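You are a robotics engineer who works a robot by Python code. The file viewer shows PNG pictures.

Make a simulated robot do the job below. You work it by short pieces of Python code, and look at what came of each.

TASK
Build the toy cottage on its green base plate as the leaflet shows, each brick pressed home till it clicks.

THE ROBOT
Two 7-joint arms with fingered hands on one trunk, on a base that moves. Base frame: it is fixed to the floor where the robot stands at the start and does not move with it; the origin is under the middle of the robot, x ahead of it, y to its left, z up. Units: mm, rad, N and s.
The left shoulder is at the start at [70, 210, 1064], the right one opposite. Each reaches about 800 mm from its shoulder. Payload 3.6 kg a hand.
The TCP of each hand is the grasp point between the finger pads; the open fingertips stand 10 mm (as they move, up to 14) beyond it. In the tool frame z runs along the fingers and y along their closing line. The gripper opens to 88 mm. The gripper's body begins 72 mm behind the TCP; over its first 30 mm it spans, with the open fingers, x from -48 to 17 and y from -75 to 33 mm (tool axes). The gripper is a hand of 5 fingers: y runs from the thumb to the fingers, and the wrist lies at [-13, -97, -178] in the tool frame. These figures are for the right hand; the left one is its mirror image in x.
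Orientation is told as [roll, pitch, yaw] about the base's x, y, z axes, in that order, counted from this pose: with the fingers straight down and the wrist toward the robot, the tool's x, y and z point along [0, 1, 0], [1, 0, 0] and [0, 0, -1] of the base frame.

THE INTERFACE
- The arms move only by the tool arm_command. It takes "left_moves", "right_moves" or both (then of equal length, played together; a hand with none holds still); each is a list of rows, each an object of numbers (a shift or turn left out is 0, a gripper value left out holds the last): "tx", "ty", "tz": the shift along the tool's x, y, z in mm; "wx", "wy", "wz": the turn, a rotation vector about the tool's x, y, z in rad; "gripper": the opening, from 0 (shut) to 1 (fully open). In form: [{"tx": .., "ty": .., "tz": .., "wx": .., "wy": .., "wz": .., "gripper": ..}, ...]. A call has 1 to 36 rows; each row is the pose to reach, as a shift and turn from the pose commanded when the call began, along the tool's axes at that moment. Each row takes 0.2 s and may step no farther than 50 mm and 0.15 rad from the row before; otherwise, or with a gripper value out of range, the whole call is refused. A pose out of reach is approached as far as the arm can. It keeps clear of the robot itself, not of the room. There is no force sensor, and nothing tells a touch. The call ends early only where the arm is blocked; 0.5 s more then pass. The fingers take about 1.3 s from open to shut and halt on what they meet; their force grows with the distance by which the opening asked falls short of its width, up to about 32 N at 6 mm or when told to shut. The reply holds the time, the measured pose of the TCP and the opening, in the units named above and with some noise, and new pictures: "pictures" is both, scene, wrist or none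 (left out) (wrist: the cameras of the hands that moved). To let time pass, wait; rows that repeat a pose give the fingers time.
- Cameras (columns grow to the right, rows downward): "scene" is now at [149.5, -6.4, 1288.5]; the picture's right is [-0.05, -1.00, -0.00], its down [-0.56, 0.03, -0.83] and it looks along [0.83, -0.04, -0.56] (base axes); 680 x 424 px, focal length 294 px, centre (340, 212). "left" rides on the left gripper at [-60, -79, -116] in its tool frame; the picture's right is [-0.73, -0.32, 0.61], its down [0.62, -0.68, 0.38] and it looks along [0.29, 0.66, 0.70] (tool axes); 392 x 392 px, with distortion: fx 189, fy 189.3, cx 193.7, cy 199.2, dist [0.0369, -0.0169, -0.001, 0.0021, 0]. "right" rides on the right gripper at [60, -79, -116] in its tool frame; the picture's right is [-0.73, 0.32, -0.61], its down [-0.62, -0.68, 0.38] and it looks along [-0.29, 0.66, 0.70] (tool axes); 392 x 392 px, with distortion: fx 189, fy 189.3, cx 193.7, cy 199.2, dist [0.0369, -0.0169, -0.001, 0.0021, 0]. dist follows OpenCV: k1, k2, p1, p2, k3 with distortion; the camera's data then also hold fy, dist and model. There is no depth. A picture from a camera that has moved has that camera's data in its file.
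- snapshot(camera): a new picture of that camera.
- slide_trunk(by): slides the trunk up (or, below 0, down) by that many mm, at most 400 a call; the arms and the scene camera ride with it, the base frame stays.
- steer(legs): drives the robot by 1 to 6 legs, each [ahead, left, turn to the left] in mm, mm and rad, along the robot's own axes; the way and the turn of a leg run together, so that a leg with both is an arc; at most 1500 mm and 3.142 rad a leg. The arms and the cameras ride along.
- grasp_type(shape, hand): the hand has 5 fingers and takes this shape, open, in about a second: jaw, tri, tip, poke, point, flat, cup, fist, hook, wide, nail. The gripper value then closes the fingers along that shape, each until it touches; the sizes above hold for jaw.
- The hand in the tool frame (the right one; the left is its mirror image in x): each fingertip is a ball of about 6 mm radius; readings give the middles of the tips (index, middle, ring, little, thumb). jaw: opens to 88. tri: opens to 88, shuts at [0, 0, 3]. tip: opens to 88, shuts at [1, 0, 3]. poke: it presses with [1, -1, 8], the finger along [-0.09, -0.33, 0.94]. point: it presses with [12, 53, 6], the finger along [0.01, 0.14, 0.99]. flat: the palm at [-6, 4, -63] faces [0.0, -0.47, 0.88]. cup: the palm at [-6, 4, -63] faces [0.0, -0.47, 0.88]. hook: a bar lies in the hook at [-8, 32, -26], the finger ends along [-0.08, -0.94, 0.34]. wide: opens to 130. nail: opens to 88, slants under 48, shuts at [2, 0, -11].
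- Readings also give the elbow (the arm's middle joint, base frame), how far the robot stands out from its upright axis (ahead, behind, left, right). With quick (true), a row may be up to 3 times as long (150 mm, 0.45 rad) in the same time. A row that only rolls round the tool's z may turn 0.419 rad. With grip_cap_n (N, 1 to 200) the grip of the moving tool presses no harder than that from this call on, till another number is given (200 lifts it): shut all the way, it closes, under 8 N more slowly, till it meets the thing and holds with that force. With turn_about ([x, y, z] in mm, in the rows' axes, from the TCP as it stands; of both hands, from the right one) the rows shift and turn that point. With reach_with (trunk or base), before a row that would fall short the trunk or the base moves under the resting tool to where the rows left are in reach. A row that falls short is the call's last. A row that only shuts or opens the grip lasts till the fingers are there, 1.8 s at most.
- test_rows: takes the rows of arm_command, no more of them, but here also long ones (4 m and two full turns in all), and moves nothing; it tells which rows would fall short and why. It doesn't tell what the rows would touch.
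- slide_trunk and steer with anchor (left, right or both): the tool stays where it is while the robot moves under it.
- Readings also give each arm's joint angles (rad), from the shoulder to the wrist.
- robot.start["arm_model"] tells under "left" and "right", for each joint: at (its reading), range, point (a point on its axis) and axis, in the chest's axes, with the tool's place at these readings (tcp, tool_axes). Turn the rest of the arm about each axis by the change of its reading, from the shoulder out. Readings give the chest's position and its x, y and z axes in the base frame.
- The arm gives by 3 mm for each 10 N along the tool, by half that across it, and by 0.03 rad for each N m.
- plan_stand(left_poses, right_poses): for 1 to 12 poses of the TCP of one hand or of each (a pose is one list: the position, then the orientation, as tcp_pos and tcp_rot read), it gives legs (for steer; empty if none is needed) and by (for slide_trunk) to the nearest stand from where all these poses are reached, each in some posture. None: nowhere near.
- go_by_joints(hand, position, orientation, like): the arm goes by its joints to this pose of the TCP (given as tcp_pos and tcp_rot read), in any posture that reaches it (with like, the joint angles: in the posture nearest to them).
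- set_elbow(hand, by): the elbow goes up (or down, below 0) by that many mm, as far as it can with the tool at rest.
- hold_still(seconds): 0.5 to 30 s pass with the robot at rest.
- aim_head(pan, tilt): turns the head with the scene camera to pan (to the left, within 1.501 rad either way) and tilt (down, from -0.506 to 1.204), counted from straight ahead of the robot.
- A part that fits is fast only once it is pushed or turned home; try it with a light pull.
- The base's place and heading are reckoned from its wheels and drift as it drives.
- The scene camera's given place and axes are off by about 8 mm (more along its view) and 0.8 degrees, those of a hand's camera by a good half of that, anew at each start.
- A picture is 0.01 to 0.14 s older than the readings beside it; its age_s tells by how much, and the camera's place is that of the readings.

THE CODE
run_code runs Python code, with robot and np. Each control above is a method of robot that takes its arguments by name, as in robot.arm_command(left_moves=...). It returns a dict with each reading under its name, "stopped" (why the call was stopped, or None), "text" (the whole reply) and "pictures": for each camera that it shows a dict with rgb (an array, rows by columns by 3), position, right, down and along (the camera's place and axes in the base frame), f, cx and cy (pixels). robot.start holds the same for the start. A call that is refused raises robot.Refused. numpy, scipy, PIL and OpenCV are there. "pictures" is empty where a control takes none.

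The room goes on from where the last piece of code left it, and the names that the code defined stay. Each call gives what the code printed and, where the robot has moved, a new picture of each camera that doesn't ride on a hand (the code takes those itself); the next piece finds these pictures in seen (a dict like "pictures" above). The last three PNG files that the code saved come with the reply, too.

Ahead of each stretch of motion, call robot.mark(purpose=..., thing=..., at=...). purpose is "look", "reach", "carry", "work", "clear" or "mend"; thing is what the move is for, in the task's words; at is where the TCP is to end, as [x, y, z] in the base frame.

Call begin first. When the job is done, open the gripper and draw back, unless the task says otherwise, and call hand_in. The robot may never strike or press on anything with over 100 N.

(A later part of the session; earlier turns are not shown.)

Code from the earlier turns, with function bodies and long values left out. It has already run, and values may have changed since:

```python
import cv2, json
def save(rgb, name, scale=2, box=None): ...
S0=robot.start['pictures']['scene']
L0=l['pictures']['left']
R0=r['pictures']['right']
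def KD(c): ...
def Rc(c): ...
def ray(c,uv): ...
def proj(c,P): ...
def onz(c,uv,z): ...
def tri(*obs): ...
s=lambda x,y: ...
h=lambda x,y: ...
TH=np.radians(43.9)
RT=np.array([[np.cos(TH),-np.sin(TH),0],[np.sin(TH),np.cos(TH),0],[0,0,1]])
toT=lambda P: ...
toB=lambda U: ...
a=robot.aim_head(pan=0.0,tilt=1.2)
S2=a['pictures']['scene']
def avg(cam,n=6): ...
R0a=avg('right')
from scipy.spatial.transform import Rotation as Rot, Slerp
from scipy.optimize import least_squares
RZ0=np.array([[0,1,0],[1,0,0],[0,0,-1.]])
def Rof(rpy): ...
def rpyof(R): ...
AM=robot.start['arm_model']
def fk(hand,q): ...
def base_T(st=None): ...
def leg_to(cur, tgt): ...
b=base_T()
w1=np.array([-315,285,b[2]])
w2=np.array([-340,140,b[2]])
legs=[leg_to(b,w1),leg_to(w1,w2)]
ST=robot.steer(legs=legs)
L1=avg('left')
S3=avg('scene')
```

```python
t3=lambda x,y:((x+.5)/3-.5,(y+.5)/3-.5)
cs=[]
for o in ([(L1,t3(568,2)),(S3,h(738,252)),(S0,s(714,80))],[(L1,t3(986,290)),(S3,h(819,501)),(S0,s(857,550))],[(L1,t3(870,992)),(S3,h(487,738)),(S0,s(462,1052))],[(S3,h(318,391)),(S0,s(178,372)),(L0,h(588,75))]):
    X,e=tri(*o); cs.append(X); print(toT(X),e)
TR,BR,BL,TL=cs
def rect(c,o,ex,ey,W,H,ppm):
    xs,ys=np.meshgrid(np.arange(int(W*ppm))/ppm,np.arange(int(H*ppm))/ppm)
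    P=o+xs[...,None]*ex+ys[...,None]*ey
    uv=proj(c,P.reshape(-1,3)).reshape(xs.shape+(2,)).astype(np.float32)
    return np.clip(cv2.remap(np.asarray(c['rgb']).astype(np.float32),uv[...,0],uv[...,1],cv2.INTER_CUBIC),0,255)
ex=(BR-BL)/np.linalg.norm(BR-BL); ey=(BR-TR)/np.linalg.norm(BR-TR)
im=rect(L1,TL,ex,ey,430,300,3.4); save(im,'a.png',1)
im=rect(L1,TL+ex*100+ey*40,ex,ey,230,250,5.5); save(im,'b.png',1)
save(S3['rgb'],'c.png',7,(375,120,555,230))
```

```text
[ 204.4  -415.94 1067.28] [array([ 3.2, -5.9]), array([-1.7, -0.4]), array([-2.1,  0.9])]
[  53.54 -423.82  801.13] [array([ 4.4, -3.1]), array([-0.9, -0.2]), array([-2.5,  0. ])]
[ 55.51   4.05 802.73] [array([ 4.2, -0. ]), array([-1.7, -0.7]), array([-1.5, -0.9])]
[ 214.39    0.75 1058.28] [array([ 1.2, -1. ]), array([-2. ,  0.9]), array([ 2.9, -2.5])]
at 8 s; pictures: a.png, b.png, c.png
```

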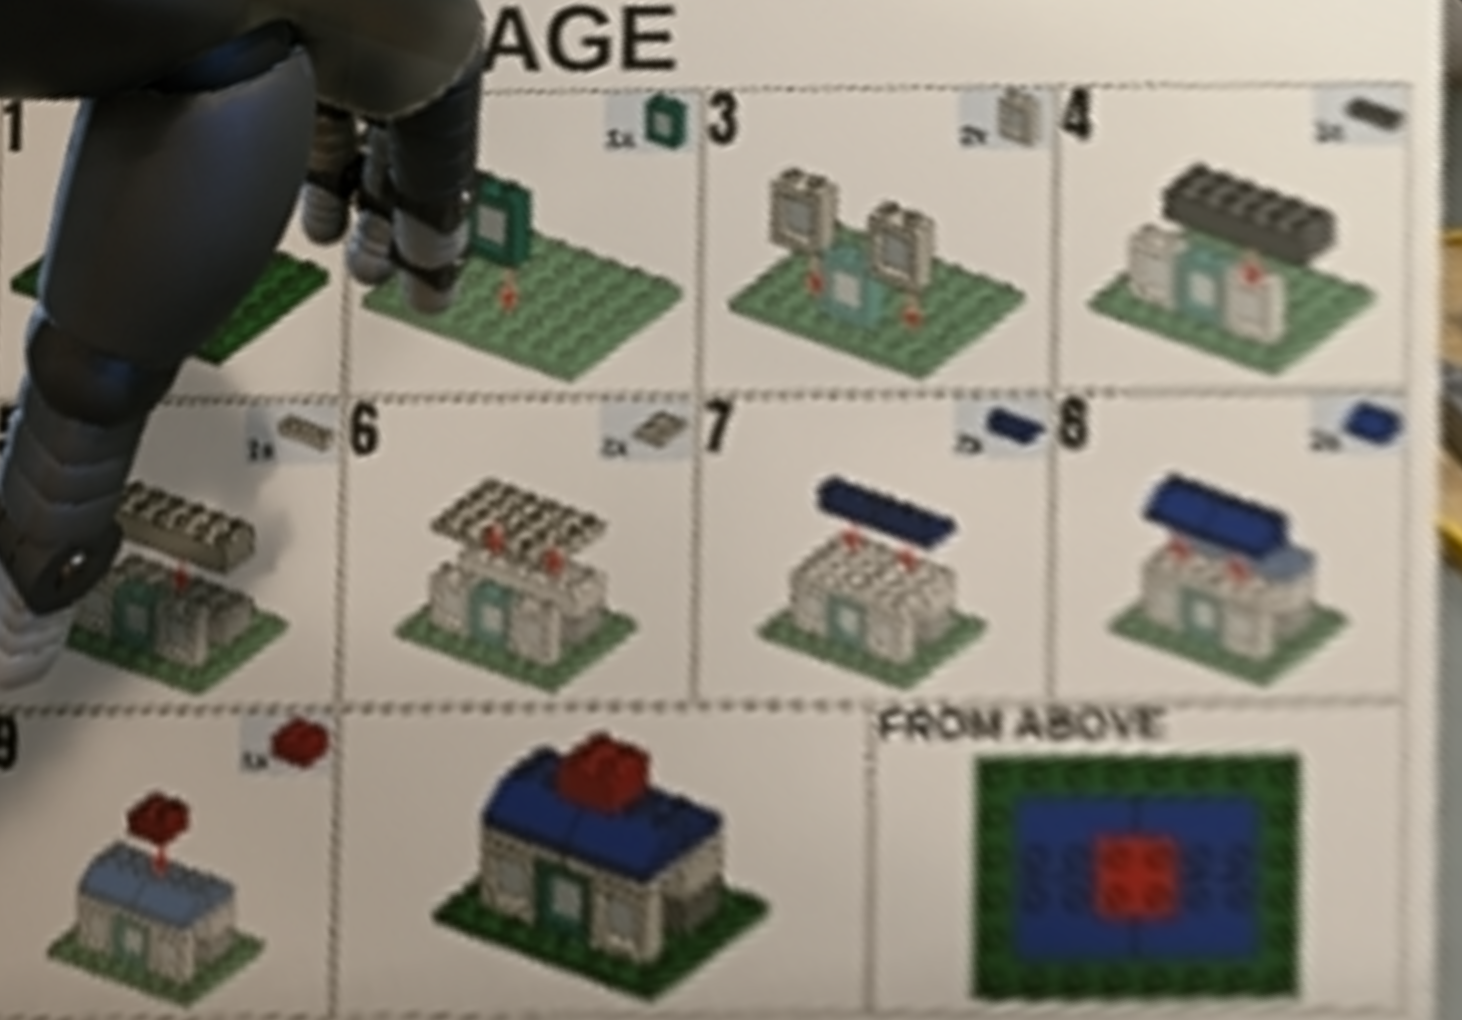

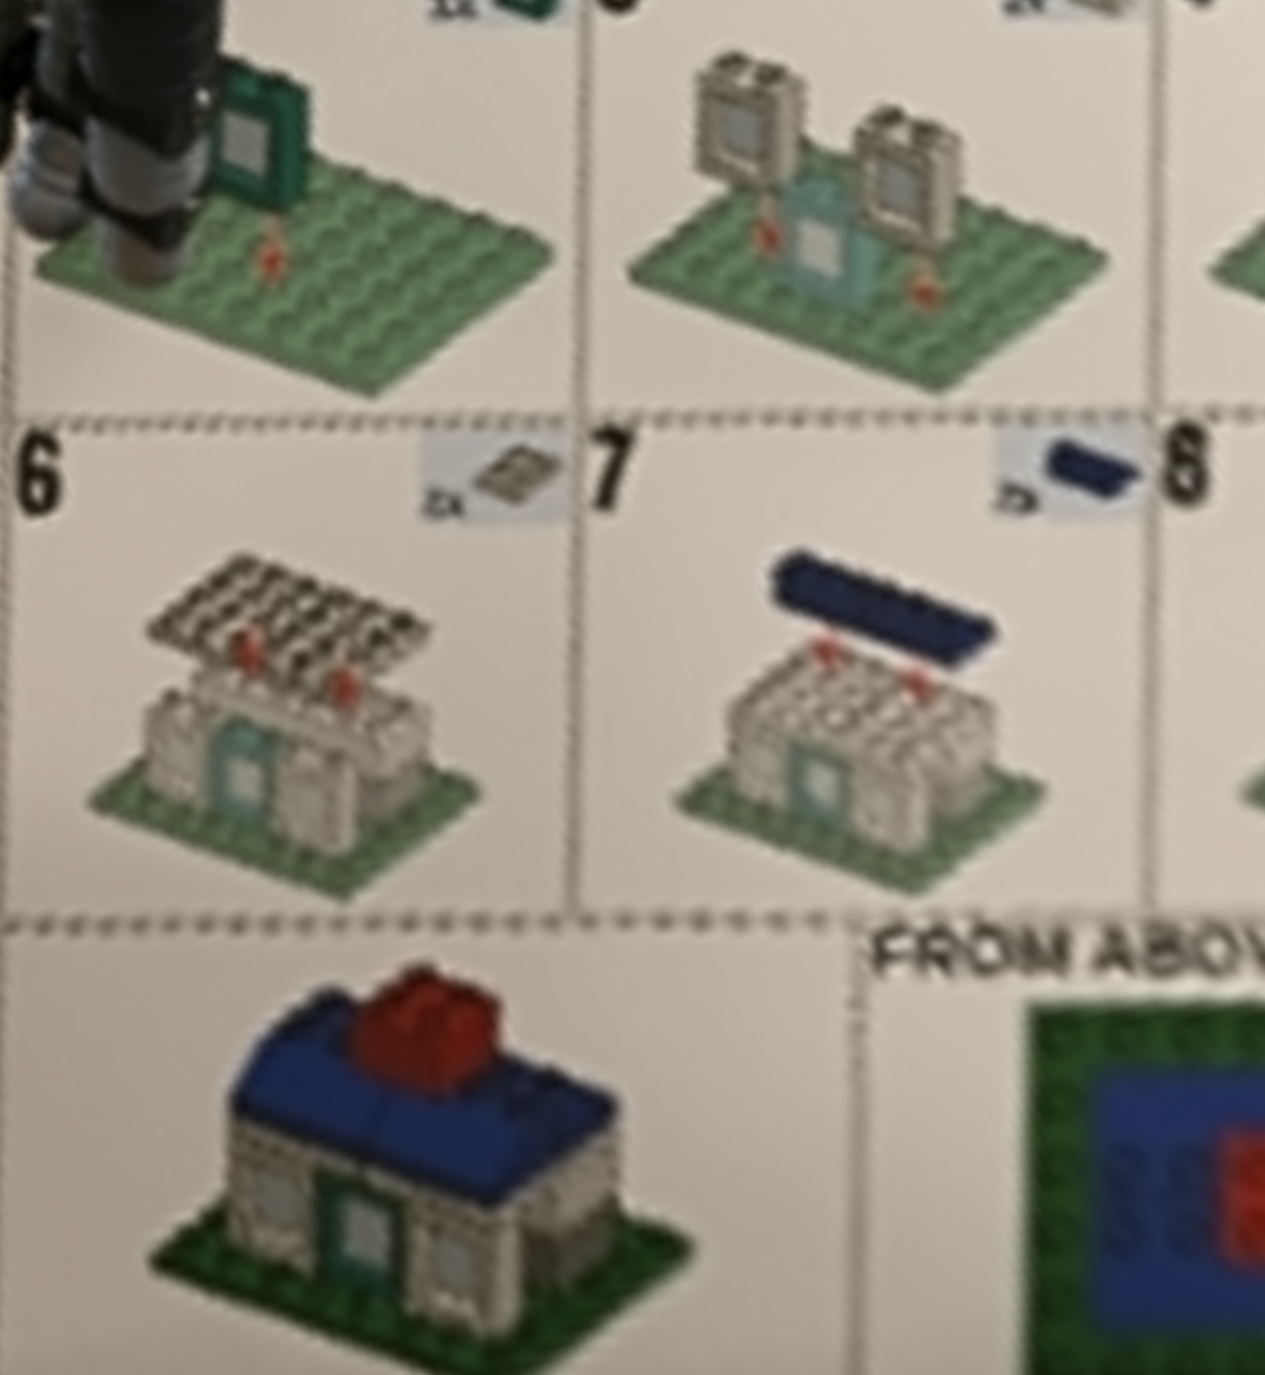

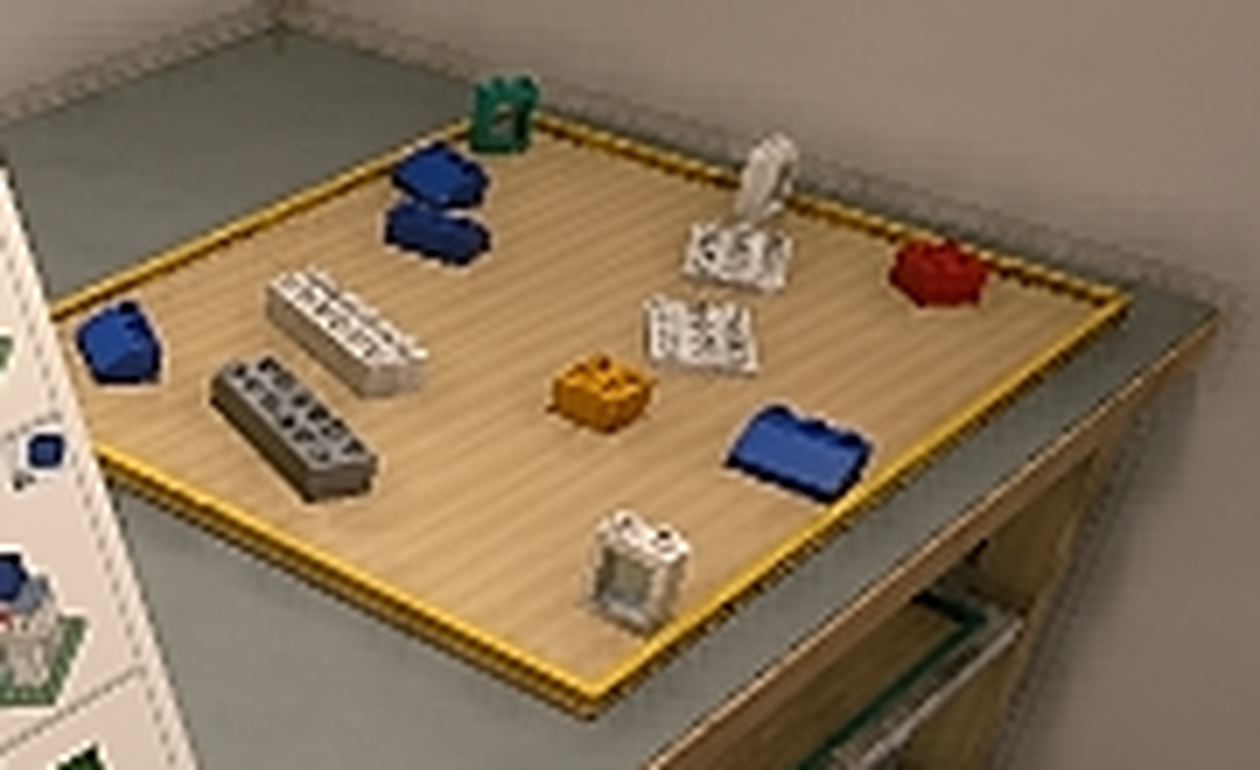

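```python
t7=lambda x,y:(375+(x+.5)/7-.5,120+(y+.5)/7-.5)
pcs=dict(door=(502,135,815),s1=(440,180,815),s2=(437,233,815),s3=(120,347,815),white=(345,335,815),grey=(293,430,815),orange=(602,393,815),s4=(798,455,815),win1=(640,580,823),win2=(768,182,823),pl1=(738,258,809),pl2=(702,335,809),red=(938,275,815))
for k,(x,y,z) in pcs.items(): print(k,toT(onz(S3,t7(x,y),z)))
print('tray',toT(onz(S3,[t7(592,690),t7(1128,297),t7(520,110)],812)))
def ik(hand,Pc,Rcs,q0=None,elb=None,n=1):
    m=AM[hand]; lo=np.array([r[0] for r in m['range']])+0.02; hi=np.array([r[1] for r in m['range']])-0.02
    q0=np.clip(np.array(m['at'] if q0 is None else q0),lo+1e-3,hi-1e-3)
    def f(q):
        p,R,pts=fk(hand,q)
        e=[*(p-Pc),*(300*Rot.from_matrix(R@Rcs.T).as_rotvec())]
        if elb is not None: e+=[0.01*(pts[3][2]-elb)]
        return np.r_[e,0.05*(q-q0)]
    r_=least_squares(f,q0,bounds=(lo,hi),max_nfev=80); p,R,pts=fk(hand,r_.x)
    return r_.x,np.linalg.norm(r_.fun[:6]),pts
def Rz(a): return Rot.from_euler('z',a).as_matrix()
def study(hand,stand,zc,U,yaw,pitch=0,roll=0,elb=150,q0=None):
    c=np.array([stand[0],stand[1],zc]); H=Rz(np.radians(stand[2]))
    q,e,pts=ik(hand,H.T@(np.array(U)-c),H.T@Rof(np.radians([roll,pitch,yaw])),elb=elb,q0=q0)
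    W=pts@H.T+c
    return q,e,W
def leafdist(A,B):
    ts=np.linspace(0,1,30)[:,None]; P=A+(B-A)*ts
    a0=np.array([55,800.]); a1=np.array([212,1062.]); d=a1-a0
    t=np.clip((P[:,[0,2]]-a0)@d/(d@d),0,1); e=P[:,[0,2]]-(a0+t[:,None]*d)
    dv=np.maximum(0,np.maximum(P[:,1]-4,-425-P[:,1]))
    return np.sqrt((e**2).sum(1)+dv**2).min()
for stand in [(-343,143,-44),(-290,170,-44),(-270,200,-44),(-230,260,-44)]:
  for zc in (1164,1214):
    for elb in (0,200):
        q,e,W=study('left',stand,zc,(352,-129,812),-86,elb=elb)
        print(stand,zc,elb,'err %.1f'%e,'elbow',W[3].round(),'wrist',W[5].round(),'clear %.0f'%leafdist(W[3],W[5]),q)
print(toT(onz(L1,t3(1140,1110),300)), onz(L1,t3(1140,1110),300))
```

```text
door [  371.6  -1078.62   815.  ]
s1 [ 356.75 -991.54  815.  ]
s2 [ 315.66 -927.36  815.  ]
s3 [ 340.87 -693.41  815.  ]
white [ 275.48 -787.95  815.  ]
grey [ 233.71 -690.22  815.  ]
orange [ 158.87 -829.88  815.  ]
s4 [  69.38 -843.67  815.  ]
win1 [  57.95 -683.54  823.  ]
win2 [  223.08 -1111.16   823.  ]
pl1 [  196.62 -1034.6    809.  ]
pl2 [ 163.16 -934.47  809.  ]
red [  111.54 -1080.46   815.  ]
tray [[   36.95  -616.73   812.  ]
 [   37.05 -1135.35   812.  ]
 [  391.11 -1130.37   812.  ]]
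(-343, 143, -44) 1164 0 err 1.5 elbow [ 111.  105. 1075.] wrist [356. -31. 990.] clear 45 [ 1.29  0.34 -1.82  0.2   2.49 -0.91 -1.21]
(-343, 143, -44) 1164 200 err 1.5 elbow [ 112.  106. 1075.] wrist [356. -31. 990.] clear 46 [ 1.29  0.35 -1.85  0.2   2.53 -0.91 -1.21]
(-343, 143, -44) 1214 0 err 15.7 elbow [ 104.  108. 1101.] wrist [342. -24. 994.] clear 41 [ 1.19  0.34 -1.65  0.19  2.37 -0.83 -1.25]
(-343, 143, -44) 1214 200 err 15.7 elbow [ 104.  108. 1101.] wrist [342. -24. 994.] clear 41 [ 1.19  0.34 -1.65  0.19  2.37 -0.83 -1.25]
(-290, 170, -44) 1164 0 err 0.0 elbow [ 191.  161. 1133.] wrist [358. -31. 990.] clear 87 [ 1.53  0.46 -2.36  0.81  2.84 -0.53 -1.06]
(-290, 170, -44) 1164 200 err 0.0 elbow [ 191.  161. 1133.] wrist [358. -31. 990.] clear 87 [ 1.53  0.46 -2.36  0.81  2.84 -0.53 -1.06]
(-290, 170, -44) 1214 0 err 0.0 elbow [ 174.  146. 1132.] wrist [358. -31. 990.] clear 76 [ 1.35  0.38 -2.24  0.57  2.84 -0.58 -1.16]
(-290, 170, -44) 1214 200 err 0.1 elbow [ 174.  146. 1132.] wrist [358. -31. 990.] clear 76 [ 1.35  0.38 -2.24  0.58  2.84 -0.58 -1.16]
(-270, 200, -44) 1164 0 err 0.0 elbow [ 201.  170. 1133.] wrist [358. -31. 990.] clear 94 [ 1.54  0.38 -2.38  0.79  2.84 -0.5  -0.99]
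(-270, 200, -44) 1164 200 err 0.0 elbow [ 201.  170. 1134.] wrist [358. -31. 990.] clear 94 [ 1.54  0.38 -2.38  0.79  2.84 -0.5  -0.99]
(-270, 200, -44) 1214 0 err 0.0 elbow [ 183.  156. 1131.] wrist [358. -31. 990.] clear 82 [ 1.35  0.31 -2.27  0.55  2.84 -0.56 -1.09]
(-270, 200, -44) 1214 200 err 0.1 elbow [ 183.  156. 1131.] wrist [358. -31. 990.] clear 83 [ 1.35  0.31 -2.27  0.55  2.84 -0.56 -1.09]
(-230, 260, -44) 1164 0 err 0.0 elbow [ 213.  184. 1124.] wrist [358. -31. 990.] clear 102 [ 1.51  0.2  -2.42  0.67  2.84 -0.5  -0.87]
(-230, 260, -44) 1164 200 err 0.0 elbow [ 213.  184. 1124.] wrist [358. -31. 990.] clear 102 [ 1.51  0.2  -2.42  0.67  2.84 -0.5  -0.87]
(-230, 260, -44) 1214 0 err 0.1 elbow [ 174.  165. 1106.] wrist [358. -31. 990.] clear 84 [ 1.27  0.08 -2.3   0.27  2.84 -0.63 -1.  ]
(-230, 260, -44) 1214 200 err 0.3 elbow [ 176.  166. 1107.] wrist [358. -31. 990.] clear 85 [ 1.28  0.08 -2.3   0.28  2.84 -0.63 -1.  ]
[-60.54  91.91 300.  ] [ 252.64 -124.75  300.  ]
at 8 s; pictures: none, as the robot has not moved
```

```python
save(L1['rgb'],'a.png',8,(300,300,392,392))
Rr=avg('right'); save(Rr['rgb'],'b.png',2)
CMD={}
def meas(hand,st=None):
    st=st or ST; return np.array(st[hand+'_tcp_pos'],float),Rof(st[hand+'_tcp_rot'])
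def sync():
    for hd in ('left','right'): CMD[hd]=meas(hd)
sync()
def plan(hand,wps,v=40.,w=0.12,blend=True,nmin=2,n=None,ease=True):
    # wps: list of (P,R) in the base frame; returns absolute poses for the rows
    P0,R0_=CMD[hand]; Ps=[P0]+[np.array(p,float) for p,_ in wps]; Rs=[R0_]+[r_ for _,r_ in wps]
    cost=[max(np.linalg.norm(Ps[i+1]-Ps[i])/v,Rot.from_matrix(Rs[i+1]@Rs[i].T).magnitude()/w,1e-3) for i in range(len(wps))]
    T=np.r_[0,np.cumsum(cost)]; sl=Slerp(T,Rot.from_matrix(Rs)); Pa=np.array(Ps)
    def at(t):
        t=float(np.clip(t,0,T[-1])); r_=min(0.9,t,T[-1]-t) if blend else 0
        ts=np.linspace(t-r_,t+r_,7)
        return np.array([np.interp(ts,T,Pa[:,k]).mean() for k in range(3)]),sl(t).as_matrix()
    N=n or max(nmin,int(np.ceil(T[-1]))+(1 if ease else 0))
    wts=np.ones(N)
    if ease and N>=3: wts[0]=0.55; wts[-1]=0.45
    ts=np.cumsum(wts)/wts.sum()*T[-1]
    return [at(t) for t in ts]
def rows_of(hand,poses,grips=None):
    P0,R0_=CMD[hand]; out=[]
    for i,(p,R) in enumerate(poses):
        t=R0_.T@(p-P0); w=Rot.from_matrix(R0_.T@R).as_rotvec()
        d=dict(tx=float(t[0]),ty=float(t[1]),tz=float(t[2]),wx=float(w[0]),wy=float(w[1]),wz=float(w[2]))
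        if grips is not None:
            g=grips if np.isscalar(grips) else grips[i]
            if g is not None: d['gripper']=float(g)
        out.append(d)
    return out
def report(hand):
    p,R=meas(hand); pc,Rc_=CMD[hand]
    print(hand,'T',toT(p),'rpy',np.degrees(rpyof(RT.T@R)),'meas-cmd',(p-pc)@RT,np.degrees(Rot.from_matrix(R@Rc_.T).as_rotvec()@RT),'open',ST[hand+'_opening'],'elbowT',toT(ST[hand+'_elbow']).round(),'q',np.array(ST[hand+'_joint angles']),'stopped',ST['stopped'])
def run(pl,gr=None,quiet=False,**kw):
    # pl: {hand: poses}
    global ST
    gr=gr or {}
    ST=robot.arm_command(**{hd+'_moves':rows_of(hd,ps,gr.get(hd)) for hd,ps in pl.items()},**kw)
    for hd,ps in pl.items():
        CMD[hd]=ps[-1]
        if ST['stopped']: CMD[hd]=meas(hd)
        if not quiet: report(hd)
    if ST['stopped']: print(ST['text'])
    return ST
def test(pl):
    r_=robot.test_rows(**{hd+'_moves':rows_of(hd,ps) for hd,ps in pl.items()}); print(r_['text']); return r_
def TP(u,v,z,yaw,pitch=0,roll=0): return toB([u,v,z]),RT@Rof(np.radians([roll,pitch,yaw]))
print(toT(CMD['left'][0]))
```

```text
[  84.38  -70.09 1036.7 ]
at 8 s; pictures: a.png, b.png
```

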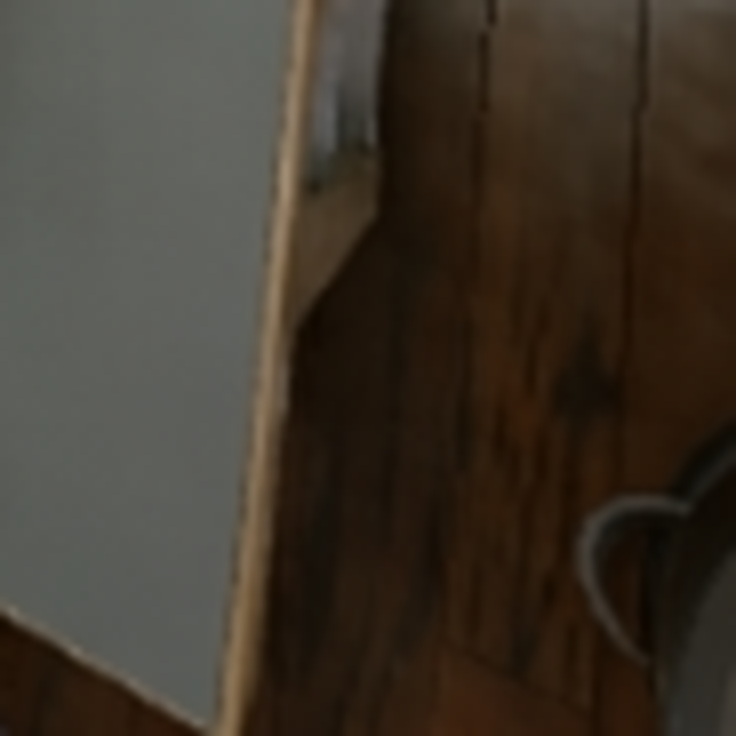

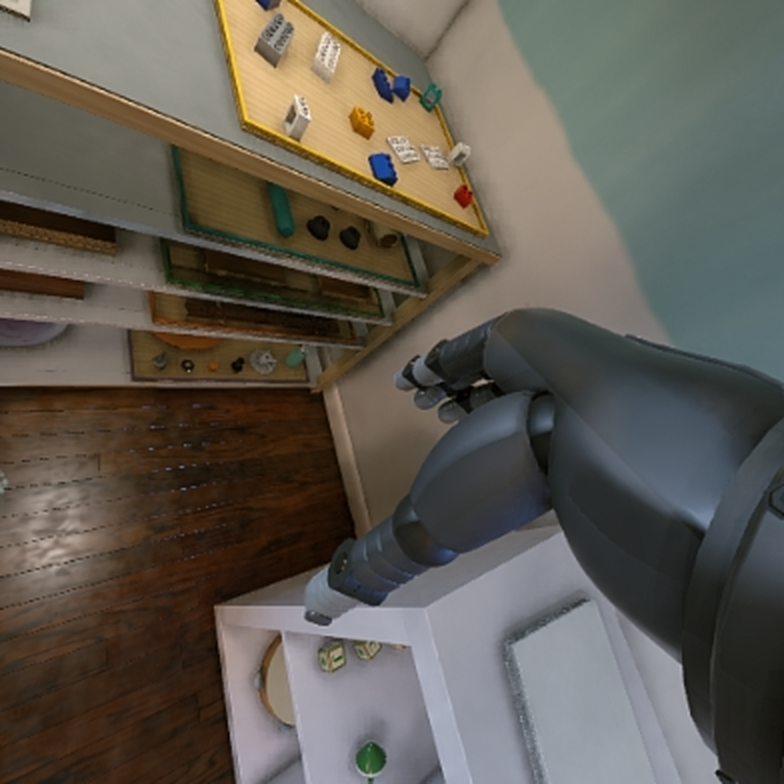

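```python
robot.mark(purpose='reach',thing='green base plate',at=toB([352,-129,810]).tolist())
ST=robot.slide_trunk(by=100); sync()
def RP(x,y,z,yaw,pitch=0,roll=0):
    bx,by,hd=ST['robot x, y, heading']; H=Rz(hd); return H@np.array([x,y,z])+[bx,by,0],H@Rof(np.radians([roll,pitch,yaw]))
pr=plan('right',[RP(380,-260,1070,70)],n=12); pl_=plan('left',[TP(285,-150,1130,-80)],n=12)
t_=test({'left':pl_,'right':pr}); print(t_.keys())
```

```text
every row is in reach
left fingertips at the last pose, as now bent (base frame): [[705.0, -91.0, 1130.0], [714.0, -80.0, 1129.0], [722.0, -69.0, 1132.0], [728.0, -57.0, 1148.0], [628.0, -29.0, 1131.0]]
right fingertips at the last pose, as now bent (base frame): [[405.0, -496.0, 1068.0], [418.0, -500.0, 1067.0], [432.0, -504.0, 1070.0], [443.0, -511.0, 1086.0], [376.0, -590.0, 1069.0]]
dict_keys(['stopped', 'text', 'every row is in reach', 'left fingertips at the last pose, as now bent (base frame)', 'right fingertips at the last pose, as now bent (base frame)', 'pictures'])
at 10 s; pictures: scene
```

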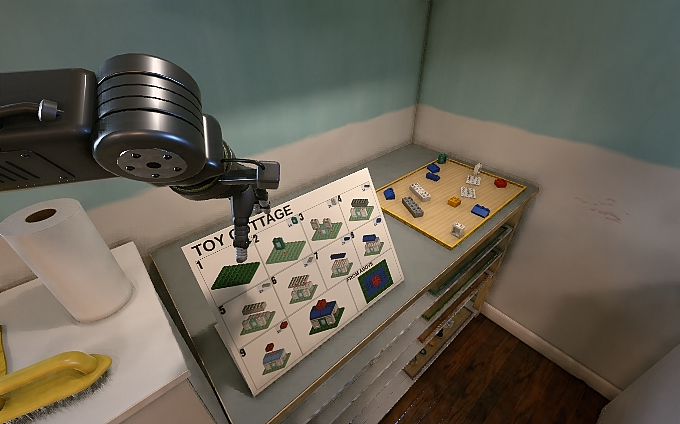

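```python
S4=avg('scene')
pl_=plan('left',[TP(320,-129,1120,-84)],n=12)
test({'left':pl_})
run({'left':pl_,'right':pr})
L2=avg('left'); R2=avg('right'); L2['tool']=meas('left'); R2['tool']=meas('right')
save(L2['rgb'],'a.png',2.5); save(R2['rgb'],'b.png',2.5)
```

```text
every row is in reach
left fingertips at the last pose, as now bent (base frame): [[713.0, -54.0, 1120.0], [723.0, -44.0, 1119.0], [732.0, -33.0, 1122.0], [739.0, -22.0, 1138.0], [640.0, 13.0, 1121.0]]
left T [ 320.7  -127.09 1121.  ] rpy [  0.11   0.11 -83.89] meas-cmd [0.7  1.91 1.  ] [ 0.13 -0.1   0.11] open 87.3 elbowT [ 153.  204. 1239.] q [ 1.89  0.7  -1.7   0.98  2.   -1.18 -0.45] stopped None
right T [-250.83 -307.09 1068.2 ] rpy [-0.17  0.23 25.89] meas-cmd [-1.11  0.35 -1.8 ] [-0.25  0.13 -0.16] open 87.6 elbowT [-610. -315. 1163.] q [ 1.16  1.49 -0.85  2.18  2.04 -1.28 -0.52] stopped None
at 14 s; pictures: scene, a.png, b.png
```

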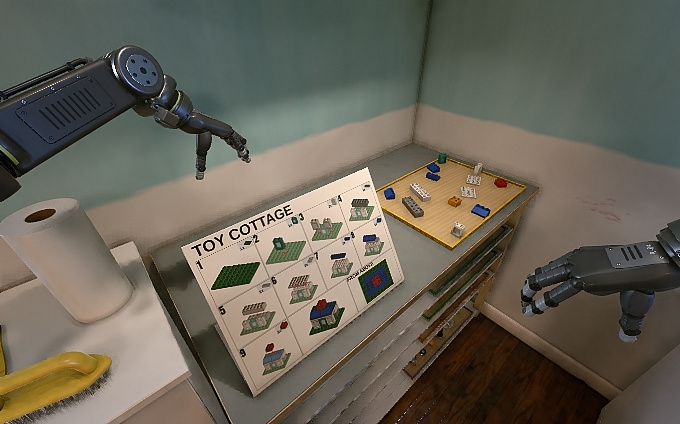

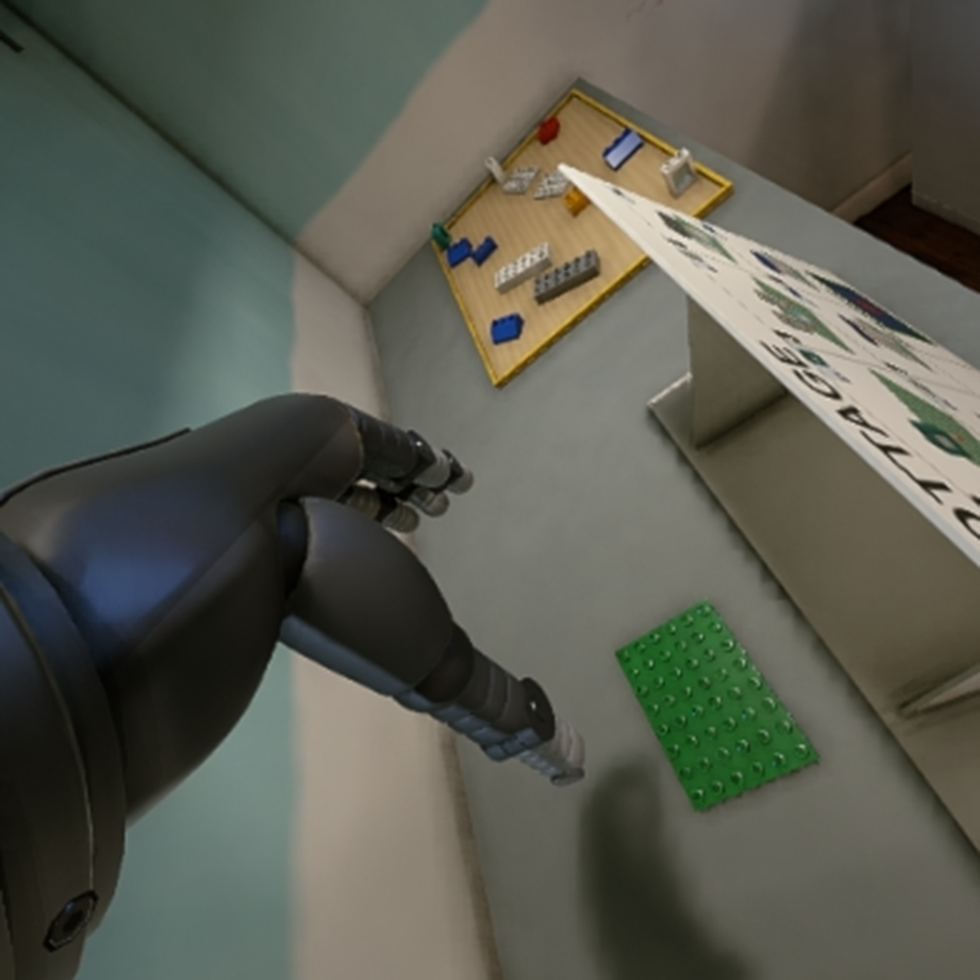

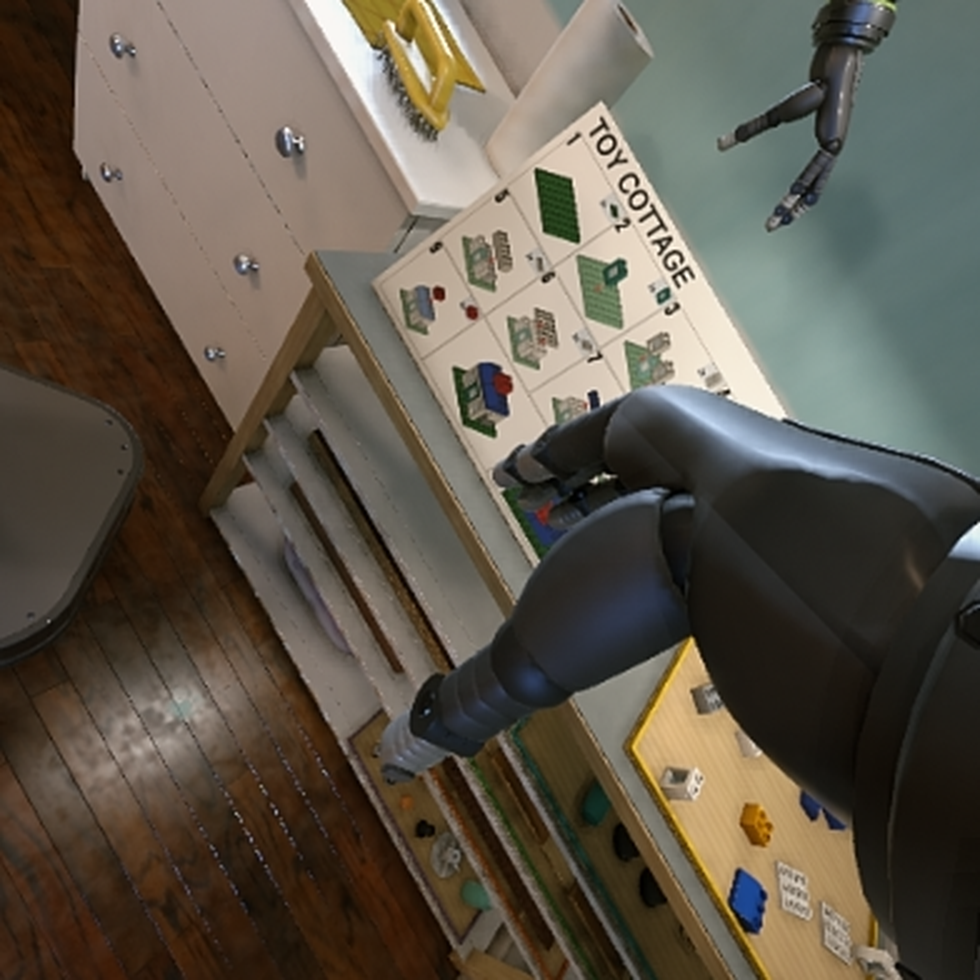

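```python
t25=lambda x,y:((x+.5)/2.5-.5,(y+.5)/2.5-.5)
bx,by,hd=ST['robot x, y, heading']
for z in (150,220,300):
    print(z,(onz(R2,[t25(*p) for p in [(0,366),(60,390),(110,410),(135,435),(144,470),(125,520),(70,610),(35,650),(0,666)]],z)-[bx,by,0])[:,:2].round().tolist())
print('sideboard leg',toT(onz(R2,t25(205,510),0)),onz(R2,t25(205,510),0)-[bx,by,0])
pc=toT(onz(L2,[t25(616,654),t25(707,601),t25(819,760),t25(700,810)],803)); print(pc,pc.mean(0),np.linalg.norm(pc-np.roll(pc,1,0),axis=1))
print('stand',toT(onz(L2,[t25(648,404),t25(980,815)],803)))
print('tray',toT(onz(L2,[t25(497,386),t25(732,187)],810)))
print(toT(tri((L2,t25(559,167)),(S4,(368,167)))[0]), toT(tri((R2,t25(602,101)),(S4,(181,247)))[0]))
print(ST['text'])
```

```text
150 [[-45.0, 283.0], [42.0, 281.0], [122.0, 279.0], [176.0, 245.0], [215.0, 179.0], [224.0, 72.0], [213.0, -101.0], [196.0, -169.0], [167.0, -198.0]]
220 [[-22.0, 243.0], [59.0, 241.0], [134.0, 239.0], [184.0, 208.0], [221.0, 146.0], [229.0, 46.0], [219.0, -115.0], [203.0, -179.0], [176.0, -206.0]]
300 [[4.0, 197.0], [79.0, 195.0], [147.0, 193.0], [193.0, 165.0], [227.0, 108.0], [235.0, 16.0], [225.0, -132.0], [211.0, -190.0], [186.0, -215.0]]
sideboard leg [45.08 51.2   0.  ] [343.48 202.45   0.  ]
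[[ 398.01 -191.97  803.  ]
 [ 304.49 -197.55  803.  ]
 [ 297.27  -71.21  803.  ]
 [ 387.94  -66.17  803.  ]] [ 346.93 -131.72  803.  ] [126.2   93.69 126.55  90.81]
stand [[ 248.51 -413.62  803.  ]
 [ 238.47  -22.61  803.  ]]
tray [[ 396.52 -598.88  810.  ]
 [  39.54 -601.75  810.  ]]
[ 207.54 -429.42 1059.22] [ 194.72    2.54 1073.1 ]
clock: 13.9
left_tcp_pos: [679.2, -18.2, 1121.0]
left_tcp_rot: [0.002, 0.002, -0.698]
left_opening: 87.3
left_shape: jaw
left_fingertips: [[-4.9, 49.5, 2.1], [9.3, 50.7, 2.7], [22.9, 50.4, -0.3], [37.2, 47.7, -16.5], [0.4, -49.9, 1.6]]
left_joint angles: [1.888, 0.703, -1.7, 0.981, 1.997, -1.178, -0.449]
left_elbow: [329.0, 103.8, 1239.3]
right_tcp_pos: [392.2, -544.2, 1068.2]
right_tcp_rot: [-0.003, 0.004, 1.218]
right_opening: 87.6
right_shape: jaw
right_fingertips: [[5.0, 48.8, 2.2], [-8.4, 49.4, 3.4], [-22.8, 50.0, 0.5], [-36.9, 48.3, -15.3], [-0.2, -50.4, 0.9]]
right_joint angles: [1.164, 1.487, -0.848, 2.183, 2.039, -1.281, -0.517]
right_elbow: [138.6, -799.0, 1162.7]
left joints allow a turn about the tool's z of: [0.349, -1.745]
right joints allow a turn about the tool's z of: [1.047, -0.349]
trunk travel left (down, up): [-700.0, 240.0]
robot x, y, heading: [13.5, -283.3, -0.001]
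stands out: [731.0, 267.0, 451.0, 582.0]
chest position: [20.8, -283.5, 1163.7]
chest axes: [[1.0, -0.0011, -0.0026], [0.0011, 1.0, 0.0003], [0.0026, -0.0003, 1.0]]
head pan, tilt: [0.051, 0.62]
at 14 s; pictures: none, as the robot has not moved
```

```python
ST=robot.steer(legs=[[48,40,0]]); sync(); print(base_T()); report('left')
pl_=plan('left',[TP(352,-131,960,-86)],v=45)
test({'left':plan('left',[TP(350,-131,810,-86)],n=10)})
run({'left':pl_},{'left':np.linspace(0.9,0.59,len(pl_))})
def shot(cam,n=5):
    c=avg(cam,n)
    if cam!='scene': c['tool']=meas(cam); c['tips']=np.array(ST[cam+'_fingertips']); c['hand']=cam
    return c
def clear(hand):
    q=ST[hand+'_joint angles']; p,R,pts=fk(hand,q); Cx=np.array(ST['chest axes']).T; c=np.array(ST['chest position'])
    W=toT(pts@Cx.T+c); print('fk err',Cx@p+c-meas(hand)[0],'elbow',W[3].round(),'wrist',W[5].round(),'forearm-leaflet %.0f'%leafdist(W[3],W[5]),'upper %.0f'%leafdist(W[1],W[3]))
clear('left'); print(ST['left_fingertips'])
L3=shot('left'); save(L3['rgb'],'a.png',2.5); save(avg('right')['rgb'],'b.png',2)
```

```text
[-272.91  135.64   -0.77]
left T [ 384.73 -132.36 1122.3 ] rpy [  0.11   0.06 -83.78] meas-cmd [0. 0. 0.] [0. 0. 0.] open 87.3 elbowT [ 214.  200. 1238.] q [ 1.89  0.7  -1.7   0.98  2.   -1.18 -0.45] stopped None
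every row is in reach
left fingertips at the last pose, as now bent (base frame): [[735.0, -38.0, 807.0], [745.0, -28.0, 806.0], [755.0, -18.0, 809.0], [762.0, -7.0, 825.0], [665.0, 32.0, 808.0]]
left T [ 350.86 -128.91  958.1 ] rpy [ -0.06   0.11 -86.07] meas-cmd [-1.14  2.09 -1.9 ] [ 0.11  0.07 -0.07] open 48.2 elbowT [ 226.  228. 1174.] q [ 1.65  0.83 -1.79  1.29  1.91 -0.82 -0.4 ] stopped None
fk err [-0.3  -0.39  1.5 ] elbow [ 228.  229. 1175.] wrist [ 357.  -31. 1137.] forearm-leaflet 144 upper 252
[[-5.3, 29.1, 3.0], [8.9, 32.0, 3.0], [22.8, 33.2, -0.1], [37.0, 34.1, -9.3], [-0.2, -28.1, 3.7]]
at 17 s; pictures: scene, a.png, b.png
```

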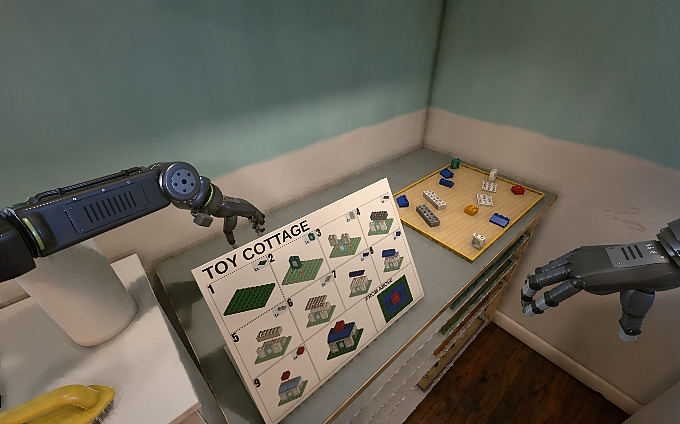

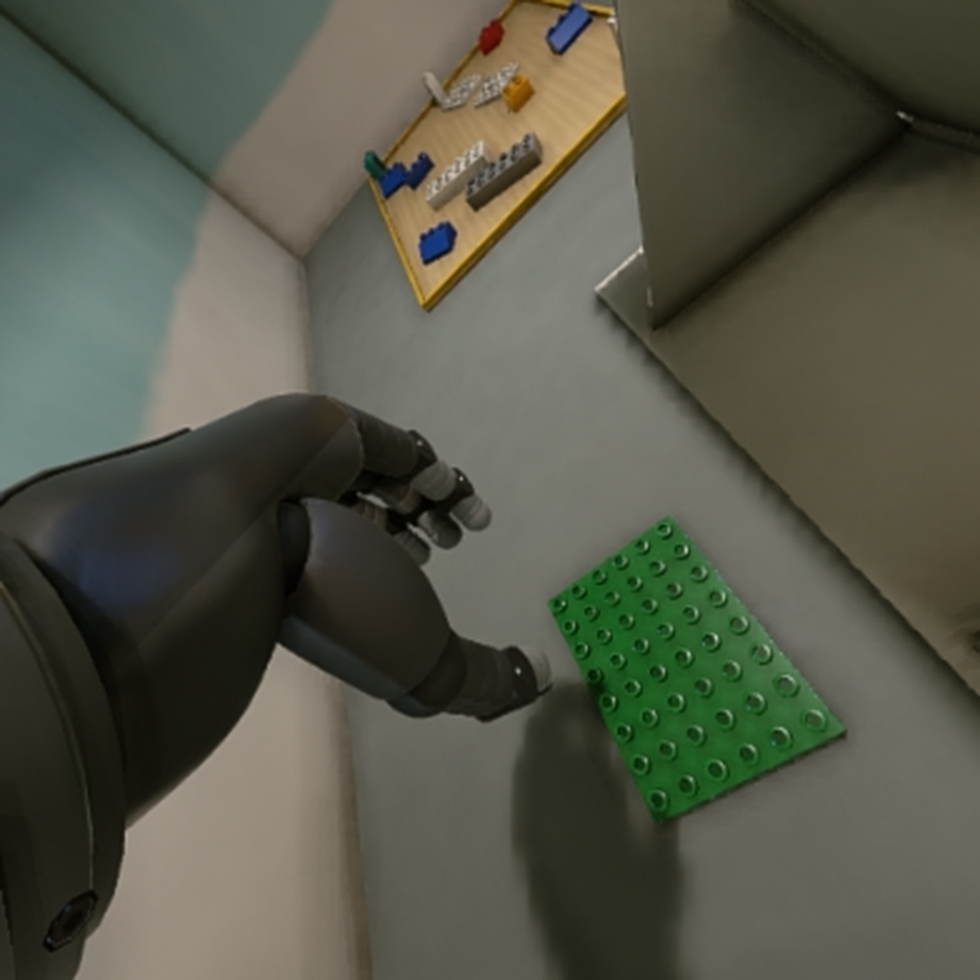

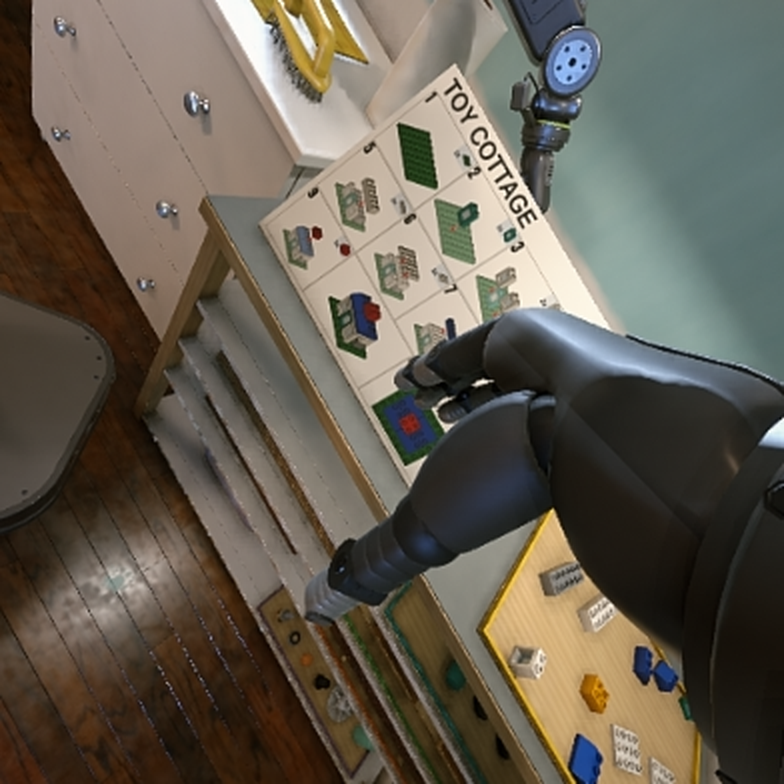

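```python
print(toT(onz(L3,[t25(549,603),t25(669,516),t25(846,733),t25(660,822)],803)))
run({'left':plan('left',[TP(353,-132,856,-86)],v=40)},{'left':0.63})
clear('left'); print(ST['left_fingertips'])
L4=shot('left'); save(L4['rgb'],'a.png',2.5); save(avg('right')['rgb'],'b.png',2)
```

```text
[[ 399.85 -193.48  803.  ]
 [ 305.77 -200.    803.  ]
 [ 297.99  -71.62  803.  ]
 [ 390.53  -66.71  803.  ]]
left T [ 352.58 -133.62  854.6 ] rpy [ -0.17   0.11 -86.07] meas-cmd [-0.42 -1.62 -1.4 ] [ 0.1   0.18 -0.07] open 54.5 elbowT [ 222.  209. 1123.] q [ 1.44  0.76 -1.78  1.16  1.93 -0.66 -0.53] stopped None
fk err [-1.58  2.23  1.9 ] elbow [ 225.  211. 1124.] wrist [ 359.  -33. 1034.] forearm-leaflet 111 upper 216
[[-4.9, 33.2, 3.3], [9.1, 33.2, 2.6], [22.9, 34.9, -0.7], [34.5, 35.0, -10.0], [-0.2, -34.9, 2.1]]
at 19 s; pictures: scene, a.png, b.png
```

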